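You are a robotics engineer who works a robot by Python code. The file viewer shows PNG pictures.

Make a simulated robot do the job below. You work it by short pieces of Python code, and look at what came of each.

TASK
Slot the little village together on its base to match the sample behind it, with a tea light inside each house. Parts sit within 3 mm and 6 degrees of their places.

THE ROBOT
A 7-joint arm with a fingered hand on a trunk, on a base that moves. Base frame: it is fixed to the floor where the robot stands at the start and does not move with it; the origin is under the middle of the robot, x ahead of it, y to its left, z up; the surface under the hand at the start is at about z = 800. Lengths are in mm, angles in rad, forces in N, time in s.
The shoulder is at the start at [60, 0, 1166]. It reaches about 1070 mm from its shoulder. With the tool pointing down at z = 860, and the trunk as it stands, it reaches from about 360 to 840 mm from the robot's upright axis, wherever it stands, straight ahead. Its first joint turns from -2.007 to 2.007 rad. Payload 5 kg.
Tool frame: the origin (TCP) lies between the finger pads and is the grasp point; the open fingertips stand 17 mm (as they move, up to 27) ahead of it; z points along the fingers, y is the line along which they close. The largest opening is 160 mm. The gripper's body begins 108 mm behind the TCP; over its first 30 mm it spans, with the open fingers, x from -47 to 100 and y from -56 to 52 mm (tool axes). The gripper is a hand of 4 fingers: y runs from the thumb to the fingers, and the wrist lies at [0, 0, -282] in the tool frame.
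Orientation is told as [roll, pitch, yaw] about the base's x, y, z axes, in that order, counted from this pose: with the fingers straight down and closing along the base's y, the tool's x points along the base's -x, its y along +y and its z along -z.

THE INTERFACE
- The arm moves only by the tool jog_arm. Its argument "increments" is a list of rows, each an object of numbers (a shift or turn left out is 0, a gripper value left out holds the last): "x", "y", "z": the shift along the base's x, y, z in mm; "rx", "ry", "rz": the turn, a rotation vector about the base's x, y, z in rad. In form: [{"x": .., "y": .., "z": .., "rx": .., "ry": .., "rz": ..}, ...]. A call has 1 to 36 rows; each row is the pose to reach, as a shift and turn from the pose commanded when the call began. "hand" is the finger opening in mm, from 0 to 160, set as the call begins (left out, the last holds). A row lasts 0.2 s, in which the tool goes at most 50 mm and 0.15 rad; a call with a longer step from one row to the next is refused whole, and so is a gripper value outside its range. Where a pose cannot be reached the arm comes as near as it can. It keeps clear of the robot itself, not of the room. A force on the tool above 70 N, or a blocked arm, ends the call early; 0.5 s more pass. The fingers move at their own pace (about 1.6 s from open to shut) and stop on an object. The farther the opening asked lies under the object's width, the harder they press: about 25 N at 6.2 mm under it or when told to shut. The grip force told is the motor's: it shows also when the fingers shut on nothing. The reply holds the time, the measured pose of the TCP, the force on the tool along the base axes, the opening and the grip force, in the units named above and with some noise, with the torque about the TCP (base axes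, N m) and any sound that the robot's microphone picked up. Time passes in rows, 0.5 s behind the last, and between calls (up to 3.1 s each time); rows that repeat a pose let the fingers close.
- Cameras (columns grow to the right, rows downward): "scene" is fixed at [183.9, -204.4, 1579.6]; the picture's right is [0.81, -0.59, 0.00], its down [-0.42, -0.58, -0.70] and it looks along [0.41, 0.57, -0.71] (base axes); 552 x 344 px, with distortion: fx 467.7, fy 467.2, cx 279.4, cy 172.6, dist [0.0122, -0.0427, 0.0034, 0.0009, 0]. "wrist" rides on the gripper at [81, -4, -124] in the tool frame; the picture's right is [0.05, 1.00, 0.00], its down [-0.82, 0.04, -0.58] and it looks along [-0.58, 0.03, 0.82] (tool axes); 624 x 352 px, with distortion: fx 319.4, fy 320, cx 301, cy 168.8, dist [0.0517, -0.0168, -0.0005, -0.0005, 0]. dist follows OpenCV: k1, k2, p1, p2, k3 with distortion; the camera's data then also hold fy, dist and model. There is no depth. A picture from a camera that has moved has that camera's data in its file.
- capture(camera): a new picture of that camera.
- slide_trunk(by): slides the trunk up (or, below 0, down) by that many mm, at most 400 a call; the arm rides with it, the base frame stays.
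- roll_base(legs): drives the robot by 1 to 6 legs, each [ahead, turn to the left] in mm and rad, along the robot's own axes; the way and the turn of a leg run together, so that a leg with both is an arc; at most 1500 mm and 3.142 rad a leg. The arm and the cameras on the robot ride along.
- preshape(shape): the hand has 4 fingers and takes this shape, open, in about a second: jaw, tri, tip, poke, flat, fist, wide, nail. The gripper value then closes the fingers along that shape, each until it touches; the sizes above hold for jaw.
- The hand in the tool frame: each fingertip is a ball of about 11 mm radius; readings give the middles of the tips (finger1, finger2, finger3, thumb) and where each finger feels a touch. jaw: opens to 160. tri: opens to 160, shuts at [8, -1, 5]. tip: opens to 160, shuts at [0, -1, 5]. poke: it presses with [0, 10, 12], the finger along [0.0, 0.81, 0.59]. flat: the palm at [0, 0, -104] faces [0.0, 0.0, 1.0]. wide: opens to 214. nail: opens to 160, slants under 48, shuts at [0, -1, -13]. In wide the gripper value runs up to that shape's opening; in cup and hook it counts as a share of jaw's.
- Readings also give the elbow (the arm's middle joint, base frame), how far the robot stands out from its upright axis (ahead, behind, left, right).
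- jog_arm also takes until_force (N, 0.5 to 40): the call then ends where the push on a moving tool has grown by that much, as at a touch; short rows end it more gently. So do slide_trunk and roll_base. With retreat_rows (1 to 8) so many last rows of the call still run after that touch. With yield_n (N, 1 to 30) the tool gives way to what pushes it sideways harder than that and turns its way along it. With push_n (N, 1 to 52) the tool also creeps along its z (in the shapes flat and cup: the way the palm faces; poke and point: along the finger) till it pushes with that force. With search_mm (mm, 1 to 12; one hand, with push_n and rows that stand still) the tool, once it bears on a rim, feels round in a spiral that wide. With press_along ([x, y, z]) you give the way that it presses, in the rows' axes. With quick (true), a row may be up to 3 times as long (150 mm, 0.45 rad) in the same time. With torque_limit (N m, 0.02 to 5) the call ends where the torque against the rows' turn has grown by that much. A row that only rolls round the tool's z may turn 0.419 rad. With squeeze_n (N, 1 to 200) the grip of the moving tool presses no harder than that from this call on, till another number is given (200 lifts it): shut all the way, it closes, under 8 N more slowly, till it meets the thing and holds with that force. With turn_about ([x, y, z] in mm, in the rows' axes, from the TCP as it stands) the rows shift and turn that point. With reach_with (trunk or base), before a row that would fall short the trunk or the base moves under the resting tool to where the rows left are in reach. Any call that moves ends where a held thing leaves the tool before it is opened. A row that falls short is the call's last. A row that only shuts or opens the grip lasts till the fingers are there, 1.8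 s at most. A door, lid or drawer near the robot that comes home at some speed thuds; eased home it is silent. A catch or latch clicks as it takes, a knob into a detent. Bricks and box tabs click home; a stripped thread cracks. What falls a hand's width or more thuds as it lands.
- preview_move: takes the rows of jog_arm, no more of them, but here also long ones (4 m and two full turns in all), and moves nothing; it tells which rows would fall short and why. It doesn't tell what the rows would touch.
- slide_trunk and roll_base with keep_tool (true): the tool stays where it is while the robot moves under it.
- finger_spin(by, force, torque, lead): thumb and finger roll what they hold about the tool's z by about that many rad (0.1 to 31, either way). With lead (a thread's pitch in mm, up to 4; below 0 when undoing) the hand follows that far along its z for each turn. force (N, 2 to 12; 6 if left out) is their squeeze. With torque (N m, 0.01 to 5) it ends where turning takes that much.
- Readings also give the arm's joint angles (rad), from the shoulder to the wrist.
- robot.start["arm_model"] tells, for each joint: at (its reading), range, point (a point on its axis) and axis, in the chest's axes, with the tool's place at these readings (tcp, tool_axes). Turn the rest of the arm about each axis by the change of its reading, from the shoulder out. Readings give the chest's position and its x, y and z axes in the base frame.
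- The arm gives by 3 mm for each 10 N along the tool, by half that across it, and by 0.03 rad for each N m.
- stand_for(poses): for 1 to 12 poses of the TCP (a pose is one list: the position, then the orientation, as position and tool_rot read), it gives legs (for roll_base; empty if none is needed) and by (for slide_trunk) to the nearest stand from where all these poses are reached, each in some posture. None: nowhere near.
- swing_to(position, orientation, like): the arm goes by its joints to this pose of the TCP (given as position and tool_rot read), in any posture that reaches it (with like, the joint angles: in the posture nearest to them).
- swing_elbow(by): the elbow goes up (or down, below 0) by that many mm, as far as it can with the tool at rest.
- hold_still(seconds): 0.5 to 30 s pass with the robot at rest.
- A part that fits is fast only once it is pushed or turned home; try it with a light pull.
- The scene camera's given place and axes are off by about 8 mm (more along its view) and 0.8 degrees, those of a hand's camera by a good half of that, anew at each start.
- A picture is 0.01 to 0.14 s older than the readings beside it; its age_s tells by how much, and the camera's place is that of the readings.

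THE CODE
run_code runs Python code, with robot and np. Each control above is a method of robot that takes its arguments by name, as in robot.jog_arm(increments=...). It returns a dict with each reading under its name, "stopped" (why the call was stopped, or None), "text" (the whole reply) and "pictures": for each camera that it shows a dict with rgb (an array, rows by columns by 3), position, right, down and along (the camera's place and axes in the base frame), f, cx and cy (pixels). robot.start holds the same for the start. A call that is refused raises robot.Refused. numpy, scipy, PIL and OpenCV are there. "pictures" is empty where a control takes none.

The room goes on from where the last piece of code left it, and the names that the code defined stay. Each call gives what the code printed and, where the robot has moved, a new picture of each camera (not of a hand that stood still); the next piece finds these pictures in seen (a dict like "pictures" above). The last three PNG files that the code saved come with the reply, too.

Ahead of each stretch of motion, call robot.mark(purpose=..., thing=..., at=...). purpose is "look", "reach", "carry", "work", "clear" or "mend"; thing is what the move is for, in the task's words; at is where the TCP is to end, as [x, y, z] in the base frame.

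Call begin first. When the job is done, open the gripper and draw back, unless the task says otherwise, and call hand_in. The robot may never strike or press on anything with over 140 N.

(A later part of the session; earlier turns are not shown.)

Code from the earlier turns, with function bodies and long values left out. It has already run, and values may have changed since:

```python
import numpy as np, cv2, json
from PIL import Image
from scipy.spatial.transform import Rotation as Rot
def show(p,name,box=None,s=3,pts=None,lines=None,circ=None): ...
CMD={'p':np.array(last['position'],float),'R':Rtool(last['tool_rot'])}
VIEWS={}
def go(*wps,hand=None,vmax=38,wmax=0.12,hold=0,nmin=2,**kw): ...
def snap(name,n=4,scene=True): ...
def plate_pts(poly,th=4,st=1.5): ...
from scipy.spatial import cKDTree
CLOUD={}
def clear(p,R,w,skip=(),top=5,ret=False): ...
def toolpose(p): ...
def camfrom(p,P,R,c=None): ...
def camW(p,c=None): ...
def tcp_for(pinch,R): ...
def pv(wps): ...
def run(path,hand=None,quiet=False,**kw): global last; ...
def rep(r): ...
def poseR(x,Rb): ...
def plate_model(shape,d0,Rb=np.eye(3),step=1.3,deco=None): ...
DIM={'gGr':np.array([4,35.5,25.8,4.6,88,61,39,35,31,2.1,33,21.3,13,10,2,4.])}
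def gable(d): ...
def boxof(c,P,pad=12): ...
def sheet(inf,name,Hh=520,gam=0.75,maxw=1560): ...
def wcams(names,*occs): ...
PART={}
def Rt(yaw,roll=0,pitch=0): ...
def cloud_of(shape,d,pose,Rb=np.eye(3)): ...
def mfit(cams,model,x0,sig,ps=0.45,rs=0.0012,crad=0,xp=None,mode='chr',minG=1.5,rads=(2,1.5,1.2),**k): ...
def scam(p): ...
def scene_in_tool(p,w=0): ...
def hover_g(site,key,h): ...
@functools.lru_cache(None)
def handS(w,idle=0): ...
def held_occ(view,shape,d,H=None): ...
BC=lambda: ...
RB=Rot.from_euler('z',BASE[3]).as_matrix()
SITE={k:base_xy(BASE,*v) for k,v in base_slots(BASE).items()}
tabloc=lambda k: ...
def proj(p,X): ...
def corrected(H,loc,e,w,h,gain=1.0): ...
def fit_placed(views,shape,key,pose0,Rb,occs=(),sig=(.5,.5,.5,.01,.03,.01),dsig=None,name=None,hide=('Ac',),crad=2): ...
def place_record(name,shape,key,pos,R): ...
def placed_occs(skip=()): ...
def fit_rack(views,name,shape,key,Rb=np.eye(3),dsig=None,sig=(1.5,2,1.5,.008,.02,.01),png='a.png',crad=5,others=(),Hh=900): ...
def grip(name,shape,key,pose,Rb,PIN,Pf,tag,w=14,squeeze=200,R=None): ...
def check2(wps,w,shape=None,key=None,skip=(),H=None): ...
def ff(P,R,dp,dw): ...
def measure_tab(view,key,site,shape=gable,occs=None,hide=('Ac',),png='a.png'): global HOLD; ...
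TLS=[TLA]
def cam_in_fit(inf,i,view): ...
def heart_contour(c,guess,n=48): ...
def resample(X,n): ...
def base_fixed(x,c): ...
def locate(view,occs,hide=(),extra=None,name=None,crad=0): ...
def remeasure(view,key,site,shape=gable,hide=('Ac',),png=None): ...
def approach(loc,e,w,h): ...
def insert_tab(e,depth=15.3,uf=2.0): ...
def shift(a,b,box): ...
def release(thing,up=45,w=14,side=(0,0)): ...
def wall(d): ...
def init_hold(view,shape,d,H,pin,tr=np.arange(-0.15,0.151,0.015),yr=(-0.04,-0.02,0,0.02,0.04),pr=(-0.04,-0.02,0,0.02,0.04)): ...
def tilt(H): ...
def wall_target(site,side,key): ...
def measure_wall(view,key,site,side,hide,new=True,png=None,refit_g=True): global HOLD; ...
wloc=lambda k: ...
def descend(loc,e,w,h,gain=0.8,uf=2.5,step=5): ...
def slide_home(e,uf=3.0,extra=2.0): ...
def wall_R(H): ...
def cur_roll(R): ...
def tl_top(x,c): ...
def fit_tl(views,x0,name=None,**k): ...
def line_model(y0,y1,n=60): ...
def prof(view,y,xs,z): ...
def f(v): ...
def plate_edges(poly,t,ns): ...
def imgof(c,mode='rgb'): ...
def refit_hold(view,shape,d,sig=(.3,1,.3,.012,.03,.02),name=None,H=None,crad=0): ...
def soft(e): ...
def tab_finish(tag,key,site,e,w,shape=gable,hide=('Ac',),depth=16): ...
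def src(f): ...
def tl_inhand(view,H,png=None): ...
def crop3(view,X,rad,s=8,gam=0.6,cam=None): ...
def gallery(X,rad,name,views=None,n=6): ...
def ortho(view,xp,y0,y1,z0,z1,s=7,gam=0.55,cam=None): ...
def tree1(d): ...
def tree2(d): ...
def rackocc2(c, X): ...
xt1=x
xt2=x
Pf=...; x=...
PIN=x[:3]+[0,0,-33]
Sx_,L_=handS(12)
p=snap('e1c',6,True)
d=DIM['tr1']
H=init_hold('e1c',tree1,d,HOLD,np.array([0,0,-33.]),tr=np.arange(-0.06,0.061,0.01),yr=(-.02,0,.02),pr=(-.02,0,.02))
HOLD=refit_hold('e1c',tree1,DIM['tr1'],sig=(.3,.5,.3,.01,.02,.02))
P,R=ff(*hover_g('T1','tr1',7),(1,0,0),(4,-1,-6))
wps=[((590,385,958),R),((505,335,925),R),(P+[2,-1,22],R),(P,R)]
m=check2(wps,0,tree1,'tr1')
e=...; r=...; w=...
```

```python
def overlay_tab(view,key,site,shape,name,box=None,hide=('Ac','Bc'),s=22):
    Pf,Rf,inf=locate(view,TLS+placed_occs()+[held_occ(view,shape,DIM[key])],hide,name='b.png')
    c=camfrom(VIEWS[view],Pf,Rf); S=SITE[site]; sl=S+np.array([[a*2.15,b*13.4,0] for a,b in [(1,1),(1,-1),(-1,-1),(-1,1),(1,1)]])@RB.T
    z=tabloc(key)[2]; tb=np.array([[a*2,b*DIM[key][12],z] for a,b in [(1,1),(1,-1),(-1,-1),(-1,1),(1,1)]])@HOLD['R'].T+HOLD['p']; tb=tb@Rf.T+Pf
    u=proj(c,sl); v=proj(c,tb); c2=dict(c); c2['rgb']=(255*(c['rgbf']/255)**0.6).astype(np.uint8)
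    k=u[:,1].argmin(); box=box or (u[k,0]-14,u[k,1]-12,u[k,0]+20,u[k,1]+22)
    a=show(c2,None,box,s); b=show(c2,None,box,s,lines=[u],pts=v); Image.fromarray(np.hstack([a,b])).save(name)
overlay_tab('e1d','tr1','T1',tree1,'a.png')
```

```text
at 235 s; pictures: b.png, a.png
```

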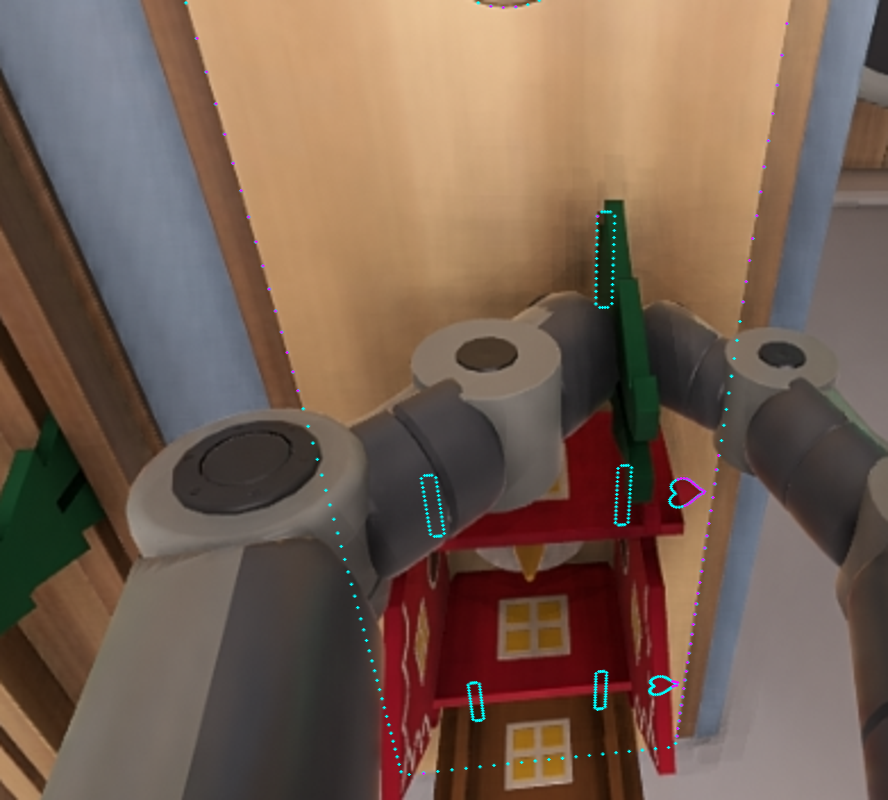

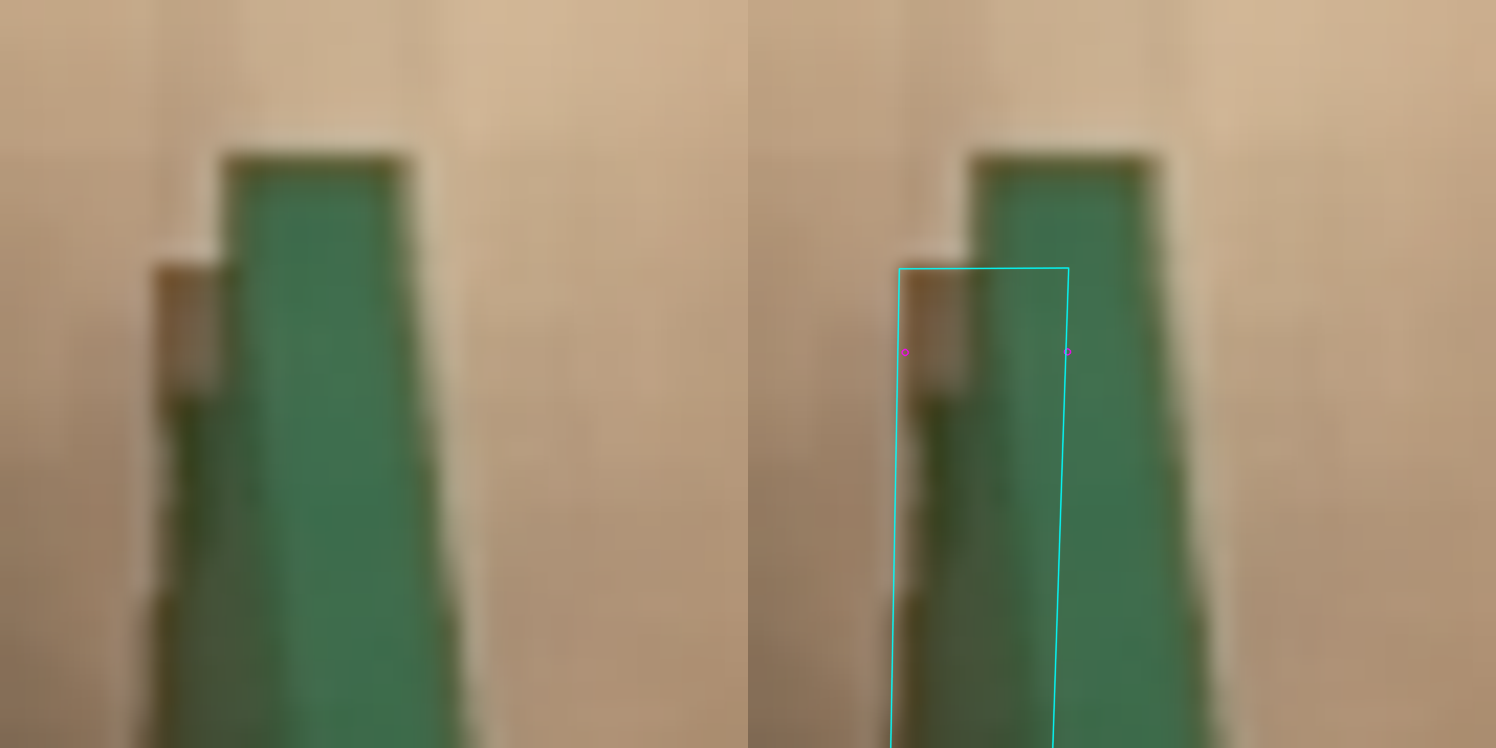

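```python
d_,e,w=tab_finish('e1','tr1','T1',e,w,shape=tree1,hide=('Ac','Bc'),depth=16.5)
```

```text
t 236.3 pos [468.0, 344.4, 864.0] F [-0.5, -0.2, 0.0] T [0.0, -0.01, -0.01] w 0.1 g 20.1 | err [-0.2  0.9 -0.5] [ 2. -3. -5.] q [-1.28  0.81 -0.98  2.22  0.77  0.99  2.44]
   > touch: [-, [-0.8, 1.9, 5.1], -, [-0.5, -2.3, 4.2]]
hold: dp [ 0.04 -0.   -0.05] drot [0.5 0.5 0.8] 265 0.19
base fit 72 0.09 [0.29 0.71 0.04]
error of the mating point [0.17 0.83 1.56] rot mrad [-2.7 -6.   4.2] | cmd-tool [ 0.95 -0.35  0.8 ]
t 238.0 pos [467.6, 344.5, 862.0] F [0.4, 0.8, 0.6] T [-0.04, 0.02, -0.02] w 0.1 g 19.7 | err [-0.6  1.6  0. ] [ 2. -3. -5.] q [-1.28  0.81 -0.98  2.22  0.78  0.99  2.43]
   > touch: [-, [-0.4, 1.3, 5.2], -, [0.5, -2.2, 3.8]]
   > stopped in row 6: the force on the tool changed by as much as was asked; the commanded pose now lies on the row's line, as far along as the tool got
tab depth 0.97
hold: dp [-0.22 -0.02 -0.32] drot [-10.5   3.    3.5] 259 0.21
base fit 73 0.08 [0.08 0.64 0.3 ]
error of the mating point [ 0.39  0.12 -0.14] rot mrad [-13.4  -3.    7.3] | cmd-tool [ 0.49 -0.74  0.29]
at 238 s; pictures: scene, wrist
```

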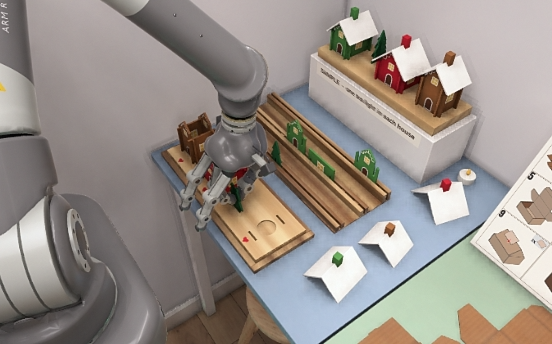

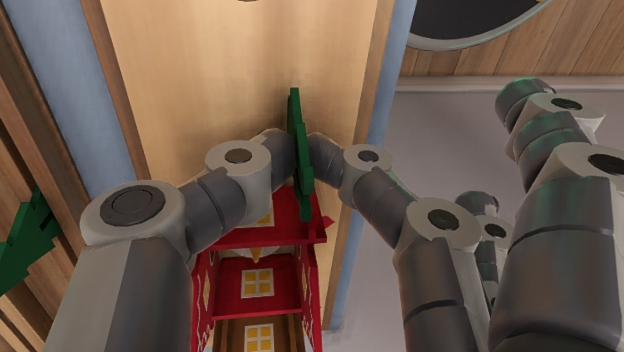

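```python
overlay_tab('e1f','tr1','T1',tree1,'a.png',box=(276,82,310,116))
overlay_tab('e1e','tr1','T1',tree1,'c.png',box=(276,82,310,116))
r=robot.hold_still(seconds=0.5) if False else None
sc=VIEWS['e1c']['scene']; c=scene_in_tool(VIEWS['e1c']); X=plate_pts(tree1(DIM['tr1']),4); poly=tree1(DIM['tr1']); Q=np.c_[0*poly[:,0],poly]@HOLD['R'].T+HOLD['p']; u=proj(c,np.vstack([Q,Q[:1]]))
b=boxof(c,Q); Image.fromarray(np.hstack([show(sc,None,b,14),show(sc,None,b,14,lines=[u])])).save('b.png')
```

```text
at 238 s; pictures: a.png, c.png, b.png
```

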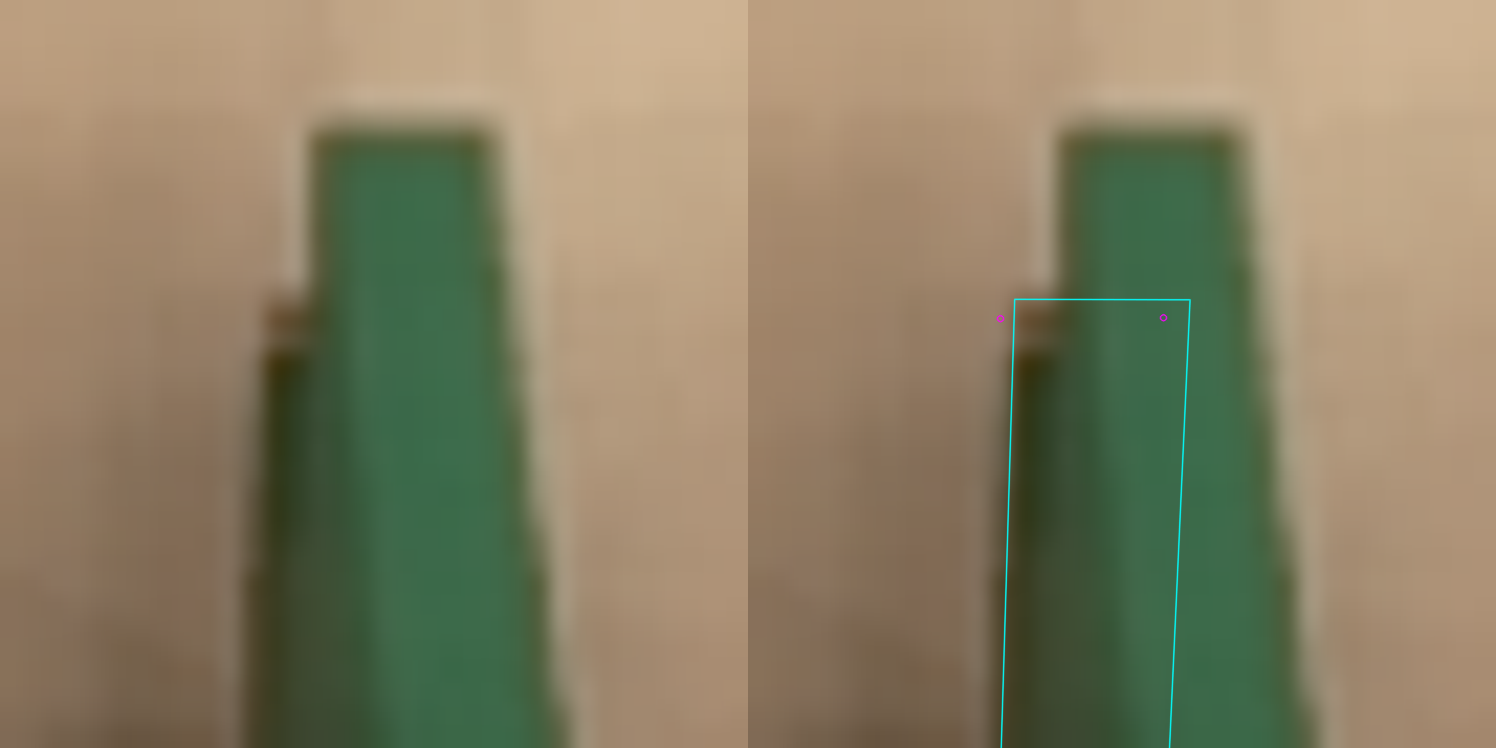

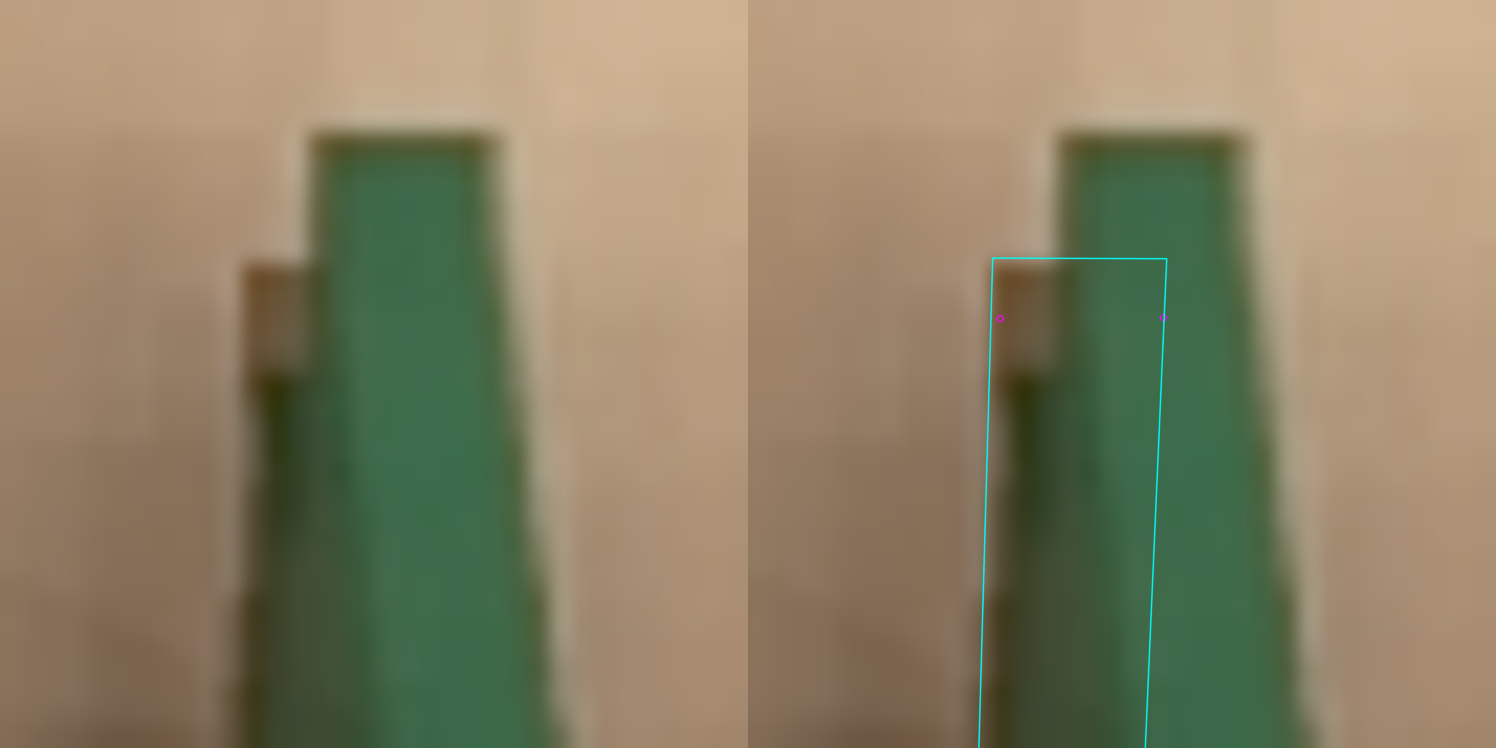

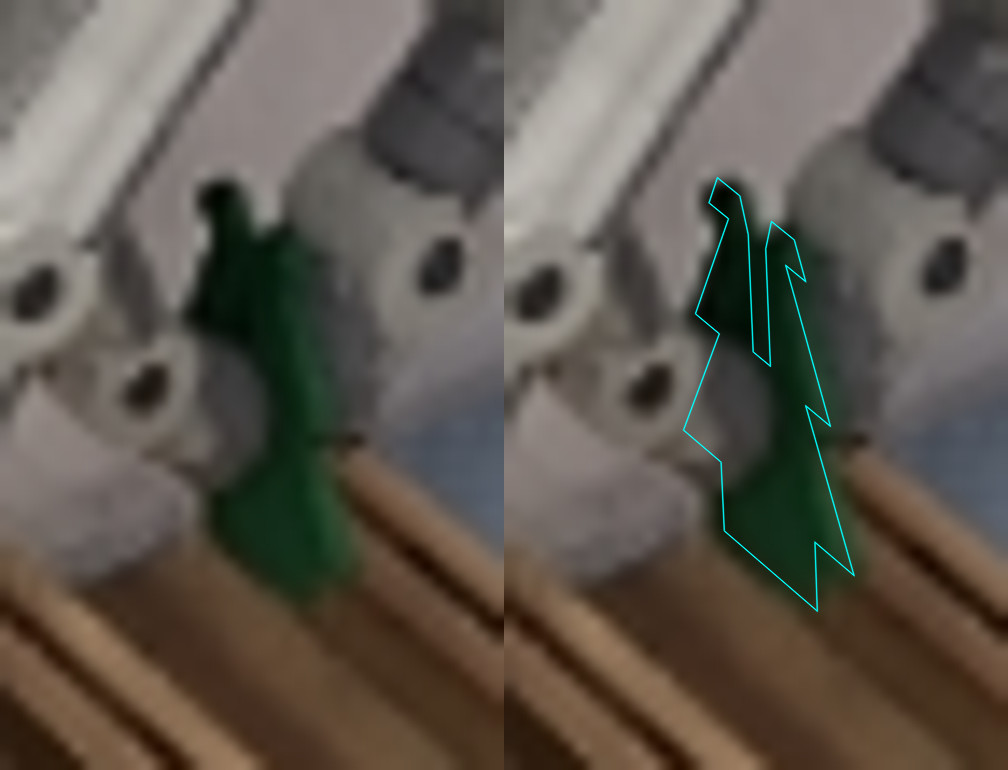

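```python
P=CMD['p'].copy(); R=CMD['R']
r=run([(P+[0,0,1.3],R),(P+[-0.25,0,1.5],R)])
e,w=measure_tab('e1e2','tr1','T1',shape=tree1,hide=('Ac','Bc'),png=None)
overlay_tab('e1e2','tr1','T1',tree1,'a.png',box=(276,82,310,116))
```

```text
t 238.8 pos [467.8, 343.5, 862.7] F [-0.2, 0.7, -1.1] T [0.04, -0.04, 0.01] w 0.1 g 20.2 | err [-0.1  0.6 -0.8] [ 2. -3. -5.] q [-1.28  0.81 -0.98  2.22  0.77  0.99  2.43]
   > touch: [-, [-0.3, 1.9, 4.4], -, [0.2, -2.7, 3.9]]
hold: dp [0.24 0.03 0.25] drot [10.2 -4.5 -5.1] 262 0.2
base fit 77 0.09 [ 0.01  0.37 -0.11]
error of the mating point [0.05 0.13 0.4 ] rot mrad [-2.8 -7.7  2.4] | cmd-tool [ 0.85 -0.26  1.  ]
at 239 s; pictures: scene, wrist, b.png, a.png
```

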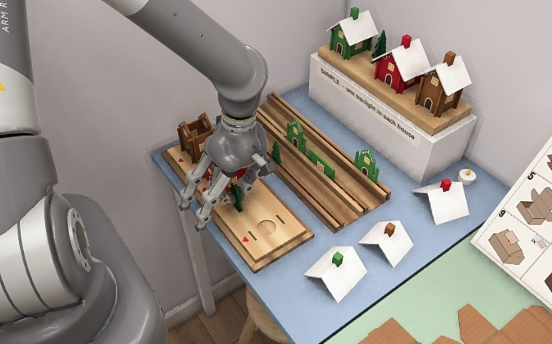

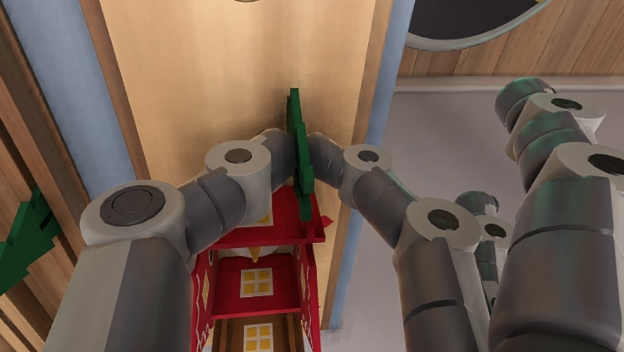

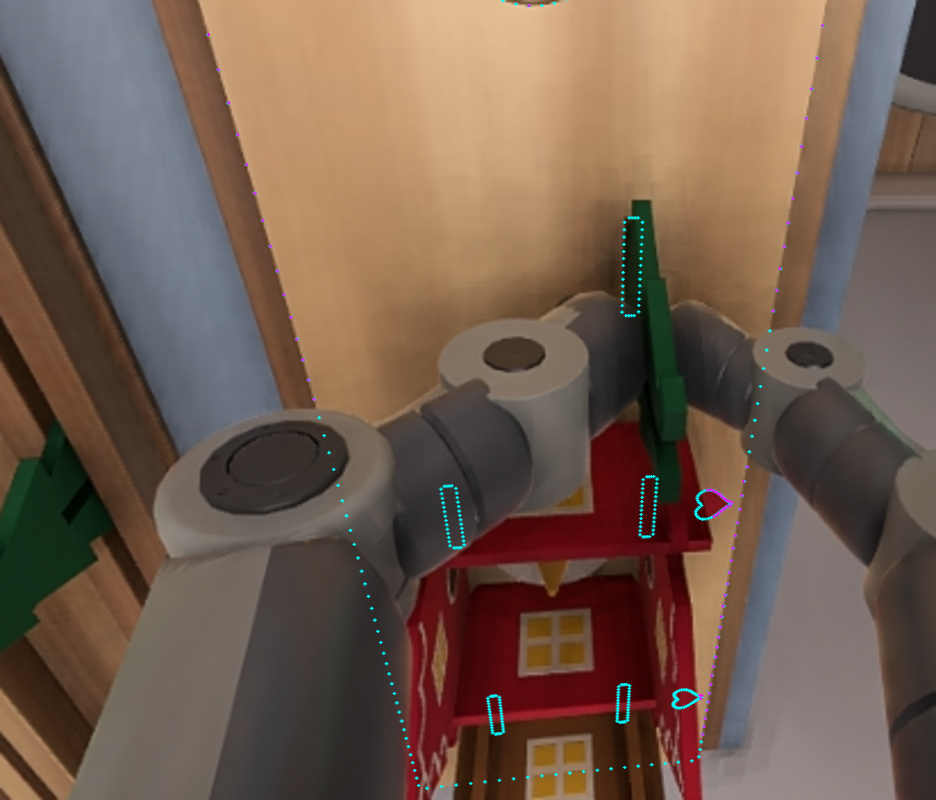

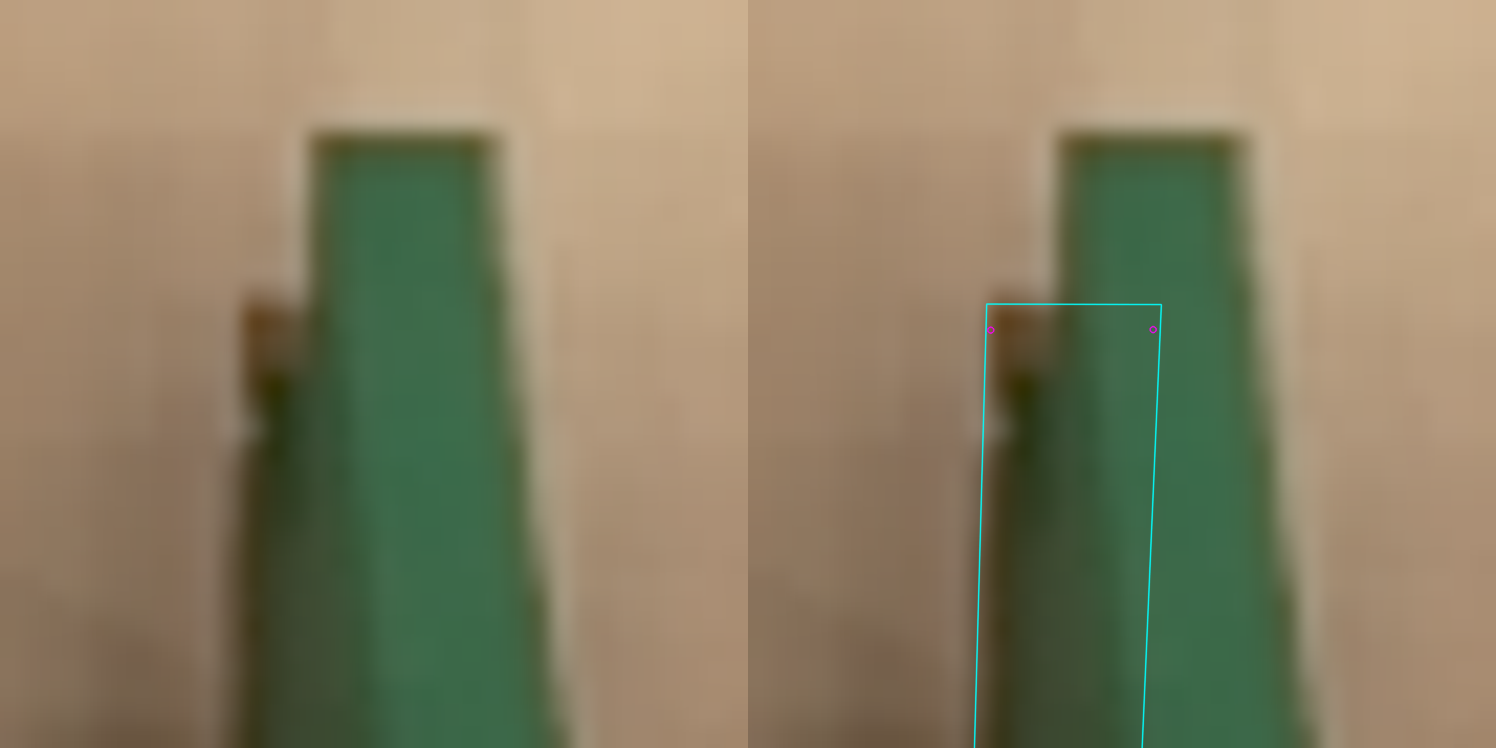

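```python
ims=[]
for v,site in [('g4e','B1'),('g3e','B2'),('g1e','A2'),('e1e2','T1')]:
    c=camW(VIEWS[v]); u=proj(c,[SITE[site]+[2.15,-13.4,0]])[0]; c2=dict(c); c2['rgb']=(255*(c['rgbf']/255)**0.6).astype(np.uint8)
    ims.append(show(c2,None,(int(u[0])-8,int(u[1])-10,int(u[0])+12,int(u[1])+30),19))
Image.fromarray(np.hstack(ims)).save('a.png')
ims=[]
for v in ['g4c','g3c','g2c','g1c','e1c']:
    c=VIEWS[v]; c2=dict(c); c2['rgb']=(255*(c['rgbf']/255)**0.6).astype(np.uint8); y0=85 if v=='e1c' else 50
    ims.append(show(c2,None,(278,y0,298,y0+50),15))
Image.fromarray(np.hstack(ims)).save('b.png')
ims=[]
for v in ['g4c','g3c','g2c','g1c']:
    c=scam(VIEWS[v]['scene']); P,R=toolpose(VIEWS[v]); u=proj(c,[P+[0,0,-85]])[0]; ims.append(show(VIEWS[v]['scene'],None,(int(u[0])-17,int(u[1])-25,int(u[0])+17,int(u[1])+20),11))
Image.fromarray(np.hstack(ims)).save('c.png')
```

```text
at 239 s; pictures: a.png, b.png, c.png
```

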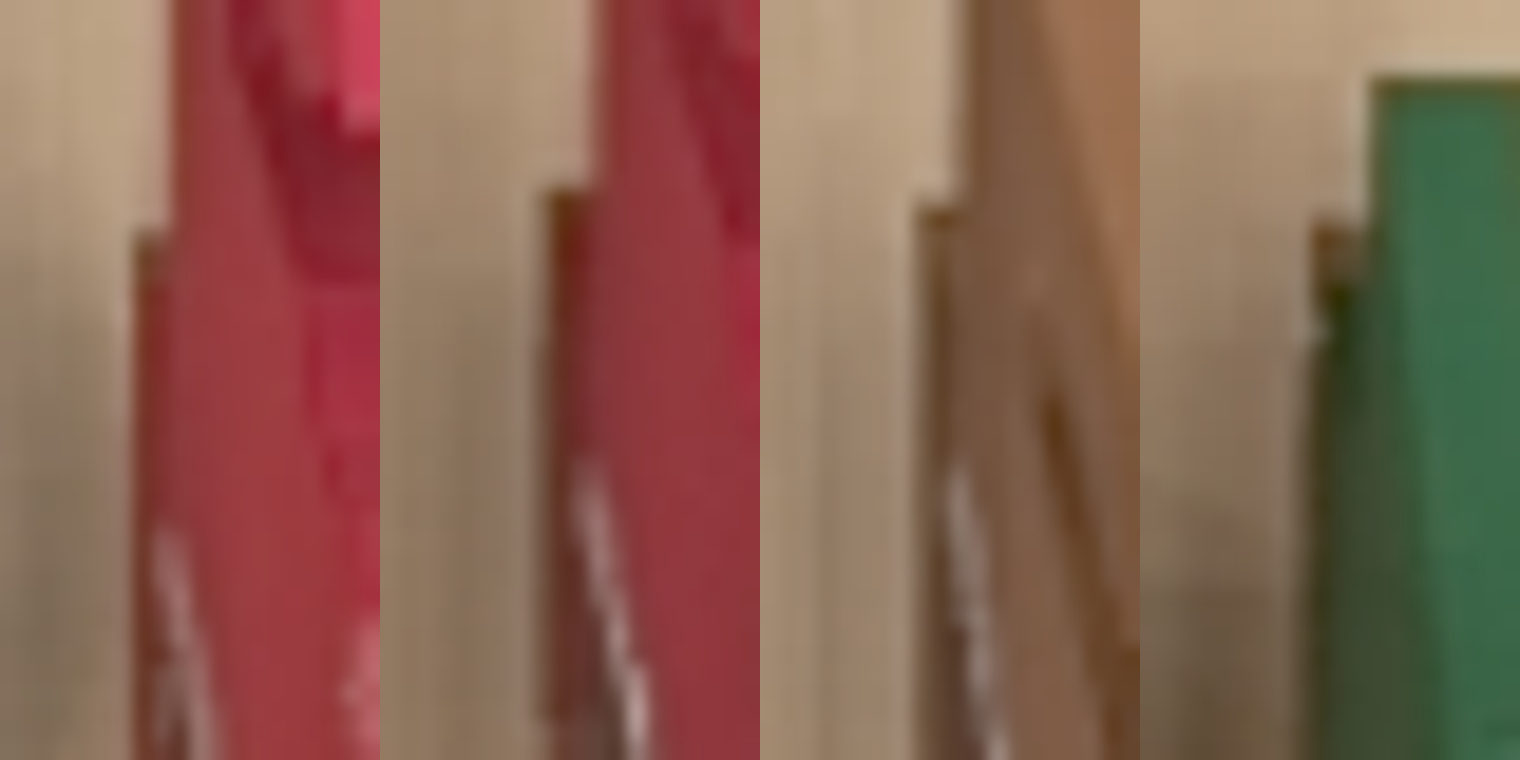

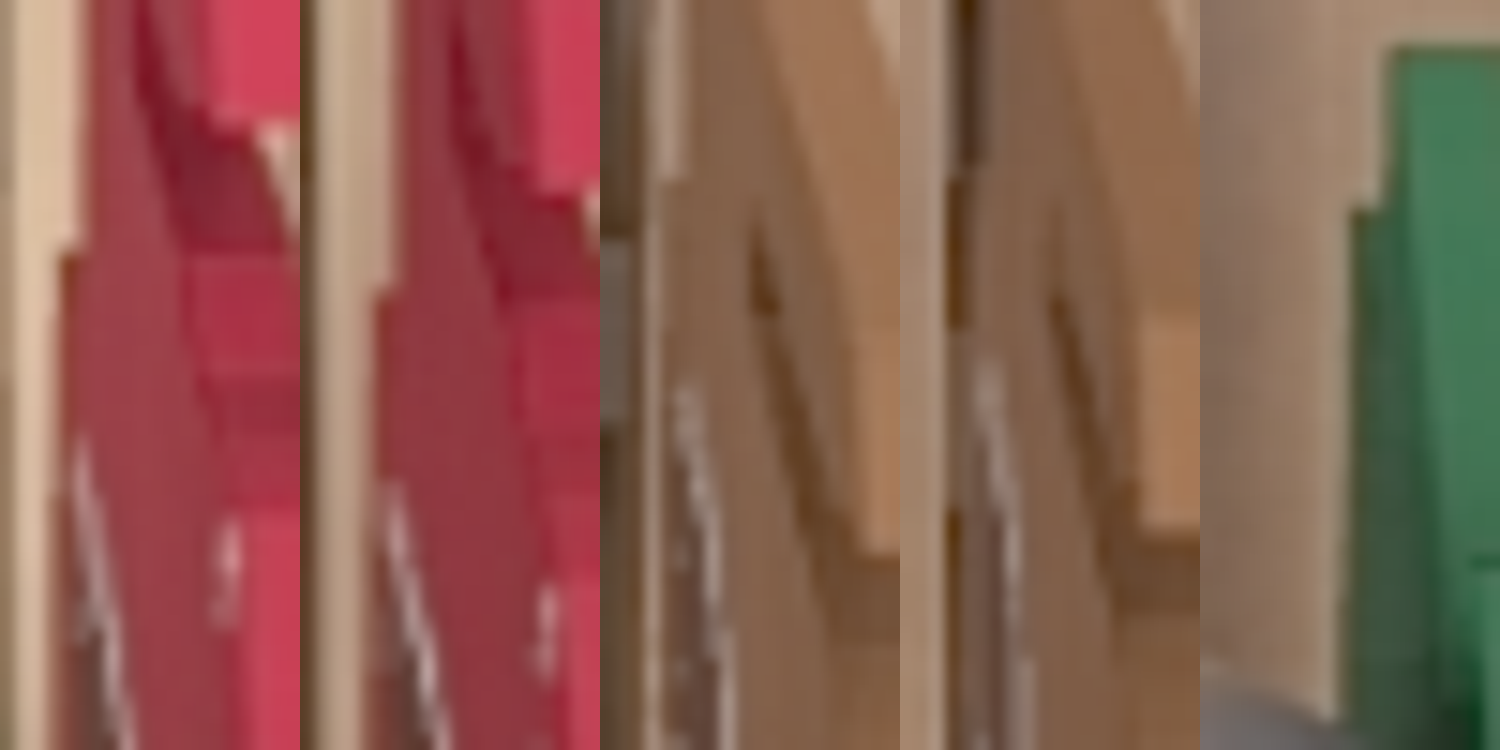

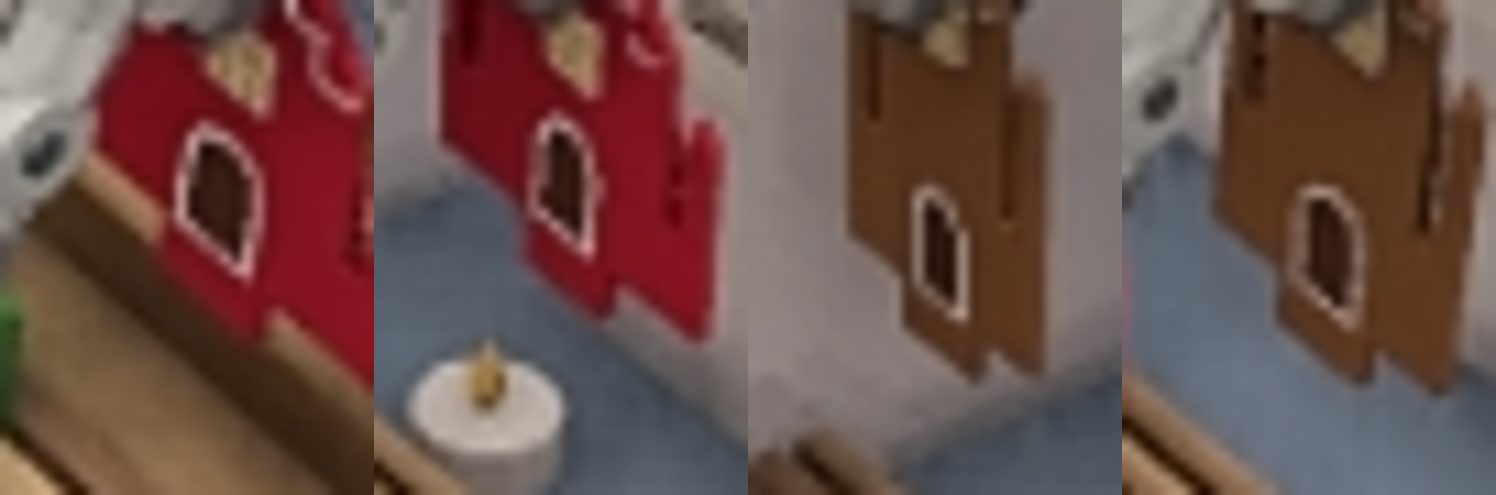

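```python
P=CMD['p'].copy(); R=CMD['R']; dx=np.array([0,-0.6,0])
zs=[-0.1,0.4,1.2,2.2,3.7,6,9,11.5,13.2,14.5,15.5,16.5]
r=run([(P+dx+[0,0,-z],R) for z in zs],until_force=3.0); print('depth',P[2]-CMD['p'][2]-0.4)
e,w=measure_tab('e1f2','tr1','T1',shape=tree1,hide=('Ac','Bc'),png=None)
```

```text
t 241.9 pos [467.8, 342.8, 848.1] F [0.8, 0.2, 1.7] T [-0.01, -0.01, 0.01] w 0.1 g 19.9 | err [-0.1  0.5  0. ] [ 2. -3. -5.] q [-1.25  0.83 -0.95  2.22  0.82  0.97  2.41]
   > touch: [-, [0.2, 2.5, 5.0], -, [-0.3, -2.4, 4.4]]
   > stopped in row 12: the force on the tool changed by as much as was asked; the commanded pose now lies on the row's line, as far along as the tool got
depth 14.999999999999977
hold: dp [-0.1   0.36  0.09] drot [-1.6 -7.5 -2.1] 247 0.21
base fit 78 0.09 [-0.05  0.26 -0.48]
error of the mating point [  0.19  -0.21 -13.67] rot mrad [ -4.2 -15.4   0.4] | cmd-tool [ 0.88 -0.53 -0.37]
at 242 s; pictures: scene, wrist
```

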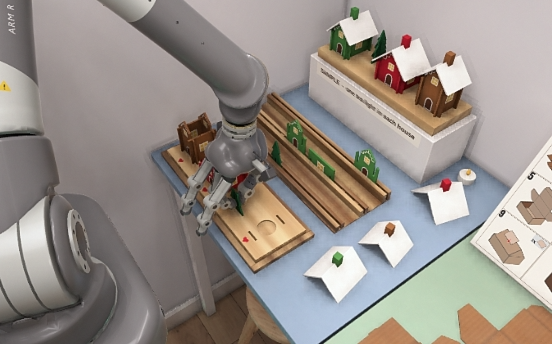

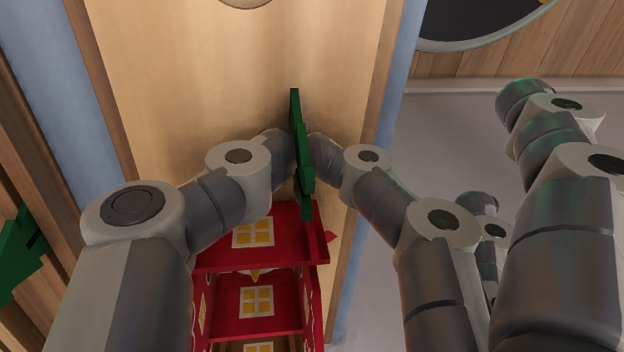

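```python
r=release('tree, part with the tab',66,14)
snap('e1g',6,True)
x,sd=fit_placed(['e1g'],tree1,'tr1',SITE['T1']+[0,0,55.5],RB,TLS+placed_occs(),sig=(.5,.3,1.5,.005,.03,.01),name='a.png',hide=('Ac','Bc'))
place_record('T1',tree1,'tr1',x[:3],poseR(x,RB))
cs=wcams(['g3h','g3d','t2c','w2c','w4c','e1c'],rackocc2); d=DIM['gGr']
x,sd,inf=mfit(cs,plate_model(gable,d),np.r_[PART['gGrM'],d],np.r_[1,3,1.5,.004,.01,.005,0,.4,.3,0,0,1,.6,.6,.6,0,.6,.6,0,0,0,0],crad=6,mode='log',rads=(3,2,1.5,1.2),ps=0.7)
print(np.round(x,2),inf['mad']); sheet(inf,'b.png',380); xg=x
```

```text
t 244.5 pos [468.2, 342.8, 914.3] F [0.1, -0.3, 0.3] T [-0.01, 0.02, 0.0] w 15.8 g 0.1 | err [0.3 0.5 0.2] [ 4. -3. -5.] q [-1.36  0.71 -1.1   2.22  0.61  1.07  2.5 ]
placed d [ 0.12 -0.13  0.73] rot [ 6.1  4.  14.3] sd [0.14 0.22 0.46] [2.4 1.8 2.9] 289 0.23
[678.68 420.77 904.08   0.    -0.     0.     4.    33.79  24.92   4.7   85.3   59.14  37.84  34.05  29.49   2.    31.97  20.76  13.05  13.6    0.01   4.  ] 0.15932507632197798
at 244 s; pictures: scene, wrist, a.png, b.png
```

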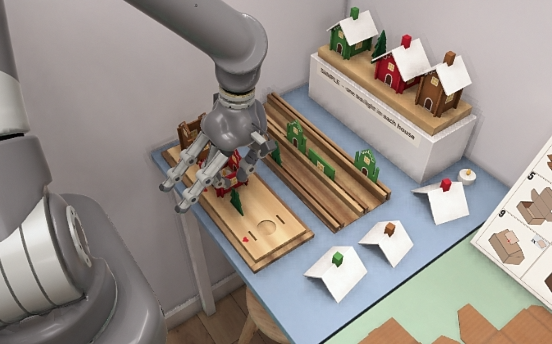

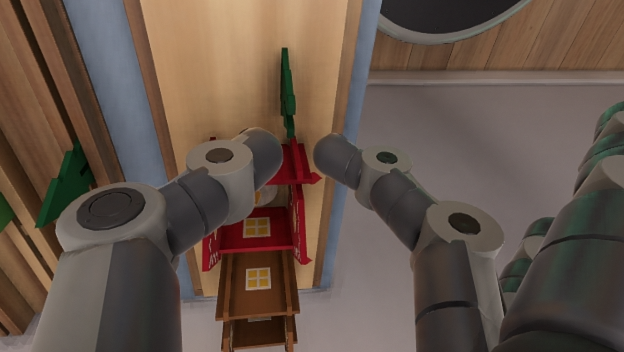

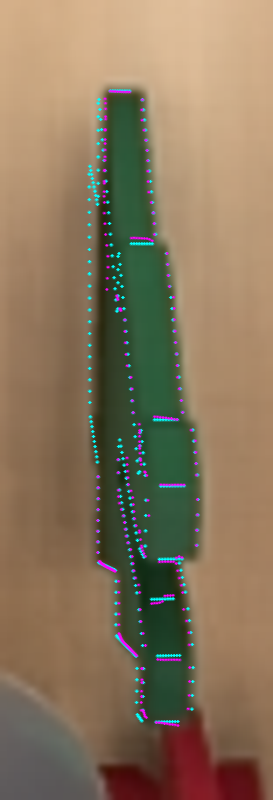

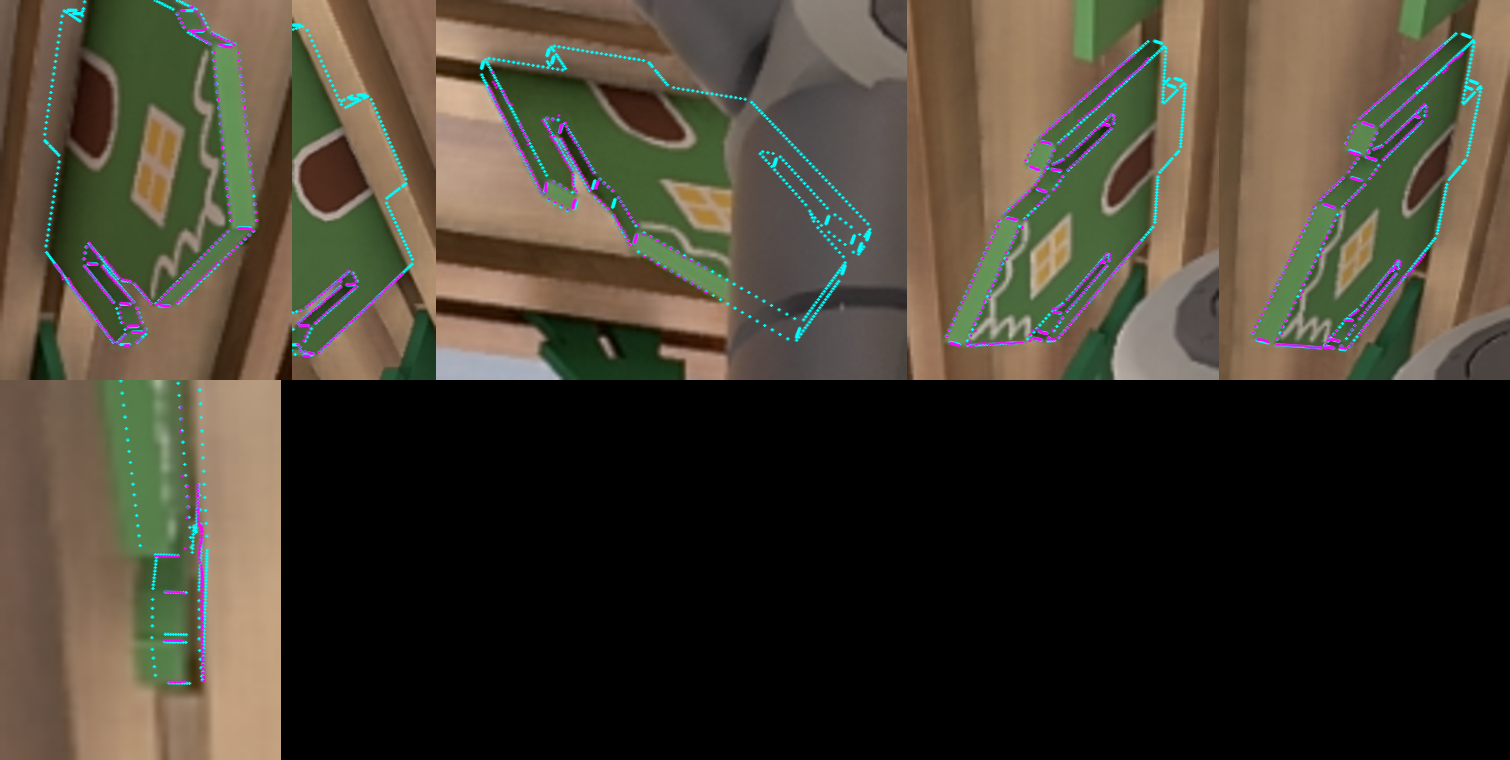

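```python
PART['gGrM']=xg[:6].copy(); CLOUD['gGrM']=cloud_of(gable,DIM['gGr'],xg[:6])
for dz in (12,14,16):
    for ro in (3,6):
        R2=Rt(-90,ro); R3=Rt(-180,ro); print(dz,ro,'pick2',clear(tcp_for(PART['tree2'][:3]-[0,0,dz],R2),R2,12,skip=('tree2',),top=2),clear(tcp_for(PART['tree2'][:3]-[0,0,dz],R2),R2,0,skip=('tree2',),top=1),'place2',[clear(tcp_for(SITE['T1']+[0,0,79.5-dz+h],R3),R3,2,ret=True) for h in (0,3,6)])
R=Rt(-90,5); PIN=PART['tree2'][:3]-[0,0,15]
wps=[((510,345,955),Rt(-225,6)),((590,390,965),Rt(-120,5)),(tcp_for(PIN+[0,0,62],R),R),(tcp_for(PIN+[0,0,38],R),R)]
m=check2(wps,12); pv(wps+[(tcp_for(PIN,R),R)])
```

```text
12 3 pick2 [(13.1, 'gGrM', 'idleS'), (25.3, 'wGrM', 'idleS')] [(13.1, 'gGrM', 'idleS')] place2 [-0.3, 2.6, 4.9]
12 6 pick2 [(13.2, 'gGrM', 'idleS'), (23.0, 'B2', 'thumb')] [(13.2, 'gGrM', 'idleS')] place2 [-0.9, 2.0, 3.9]
14 3 pick2 [(12.1, 'gGrM', 'idleS'), (24.2, 'wGrM', 'idleS')] [(12.1, 'gGrM', 'idleS')] place2 [-2.2, 0.7, 3.5]
14 6 pick2 [(12.6, 'gGrM', 'idleS'), (22.2, 'B2', 'thumb')] [(12.6, 'gGrM', 'idleS')] place2 [-2.8, 0.0, 2.6]
16 3 pick2 [(11.2, 'gGrM', 'idleS'), (23.0, 'wGrM', 'idleS')] [(11.2, 'gGrM', 'idleS')] place2 [-4.0, -1.2, 1.7]
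16 6 pick2 [(11.8, 'gGrM', 'idleS'), (21.4, 'B2', 'thumb')] [(11.8, 'gGrM', 'idleS')] place2 [-4.7, -1.9, 1.0]
clear: [('tree2', (15.2, 'tipT', [614, 409, 913])), ('T1', (23.4, 'tipT', [469, 342, 916])), ('gGrM', (24.0, 'idleS', [614, 409, 913])), ('Bw-', (53.3, 'tipT', [469, 342, 916])), ('B1', (54.6, 'tipT', [469, 342, 916]))]
every row is in reach
fingertips at the last pose, as now bent (base frame): [[735.0, 438.0, 900.0], [630.0, 409.0, 870.0], [736.0, 378.0, 901.0], [593.0, 409.0, 869.0]]
at 244 s; pictures: scene, wrist
```

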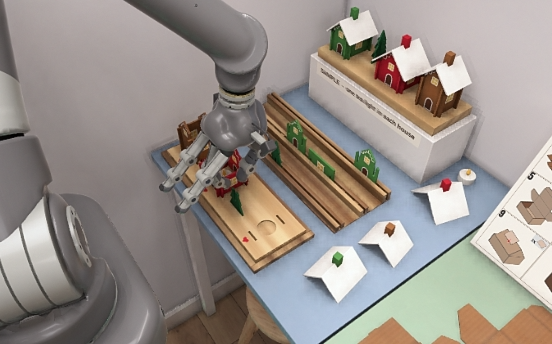

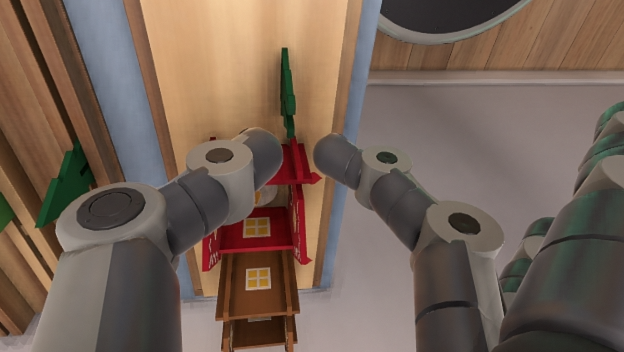

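```python
robot.mark(purpose='reach',thing='tree, crossing part',at=tcp_for(PIN,R).tolist())
r=go(*wps,hand=12,wmax=0.135)
p=snap('e2h',6,True)
x,Pf,Rf=fit_rack(['e2h','g3a','v8'],'tree2',tree2,'tr2',sig=(1,1,.5,.004,.01,.005),Hh=500); print(CMD['p']-Pf,1e3*Rot.from_matrix(Rf@CMD['R'].T).as_rotvec())
```

```text
t 250.1 pos [613.7, 410.0, 912.6] F [-0.3, -0.3, 0.5] T [0.01, 0.01, -0.02] w 11.8 g 0.0 | err [ 0.1  1.4 -0.1] [-6.  2. -9.] q [-0.72  0.6  -0.3   1.86  0.01  0.74  0.14]
tree2 [614.17 408.52 884.29] rot [2. 2. 6.] sd [0.31 0.3  0.31] 473 0.23 nuis [[0.1, -0.4, 0.2], [-0.1, -0.0, -0.0], [0.0, 0.4, -0.5]]
[ 0.85 -1.62  0.2 ] [-6.23  1.04 -8.05]
at 250 s; pictures: scene, wrist, a.png
```

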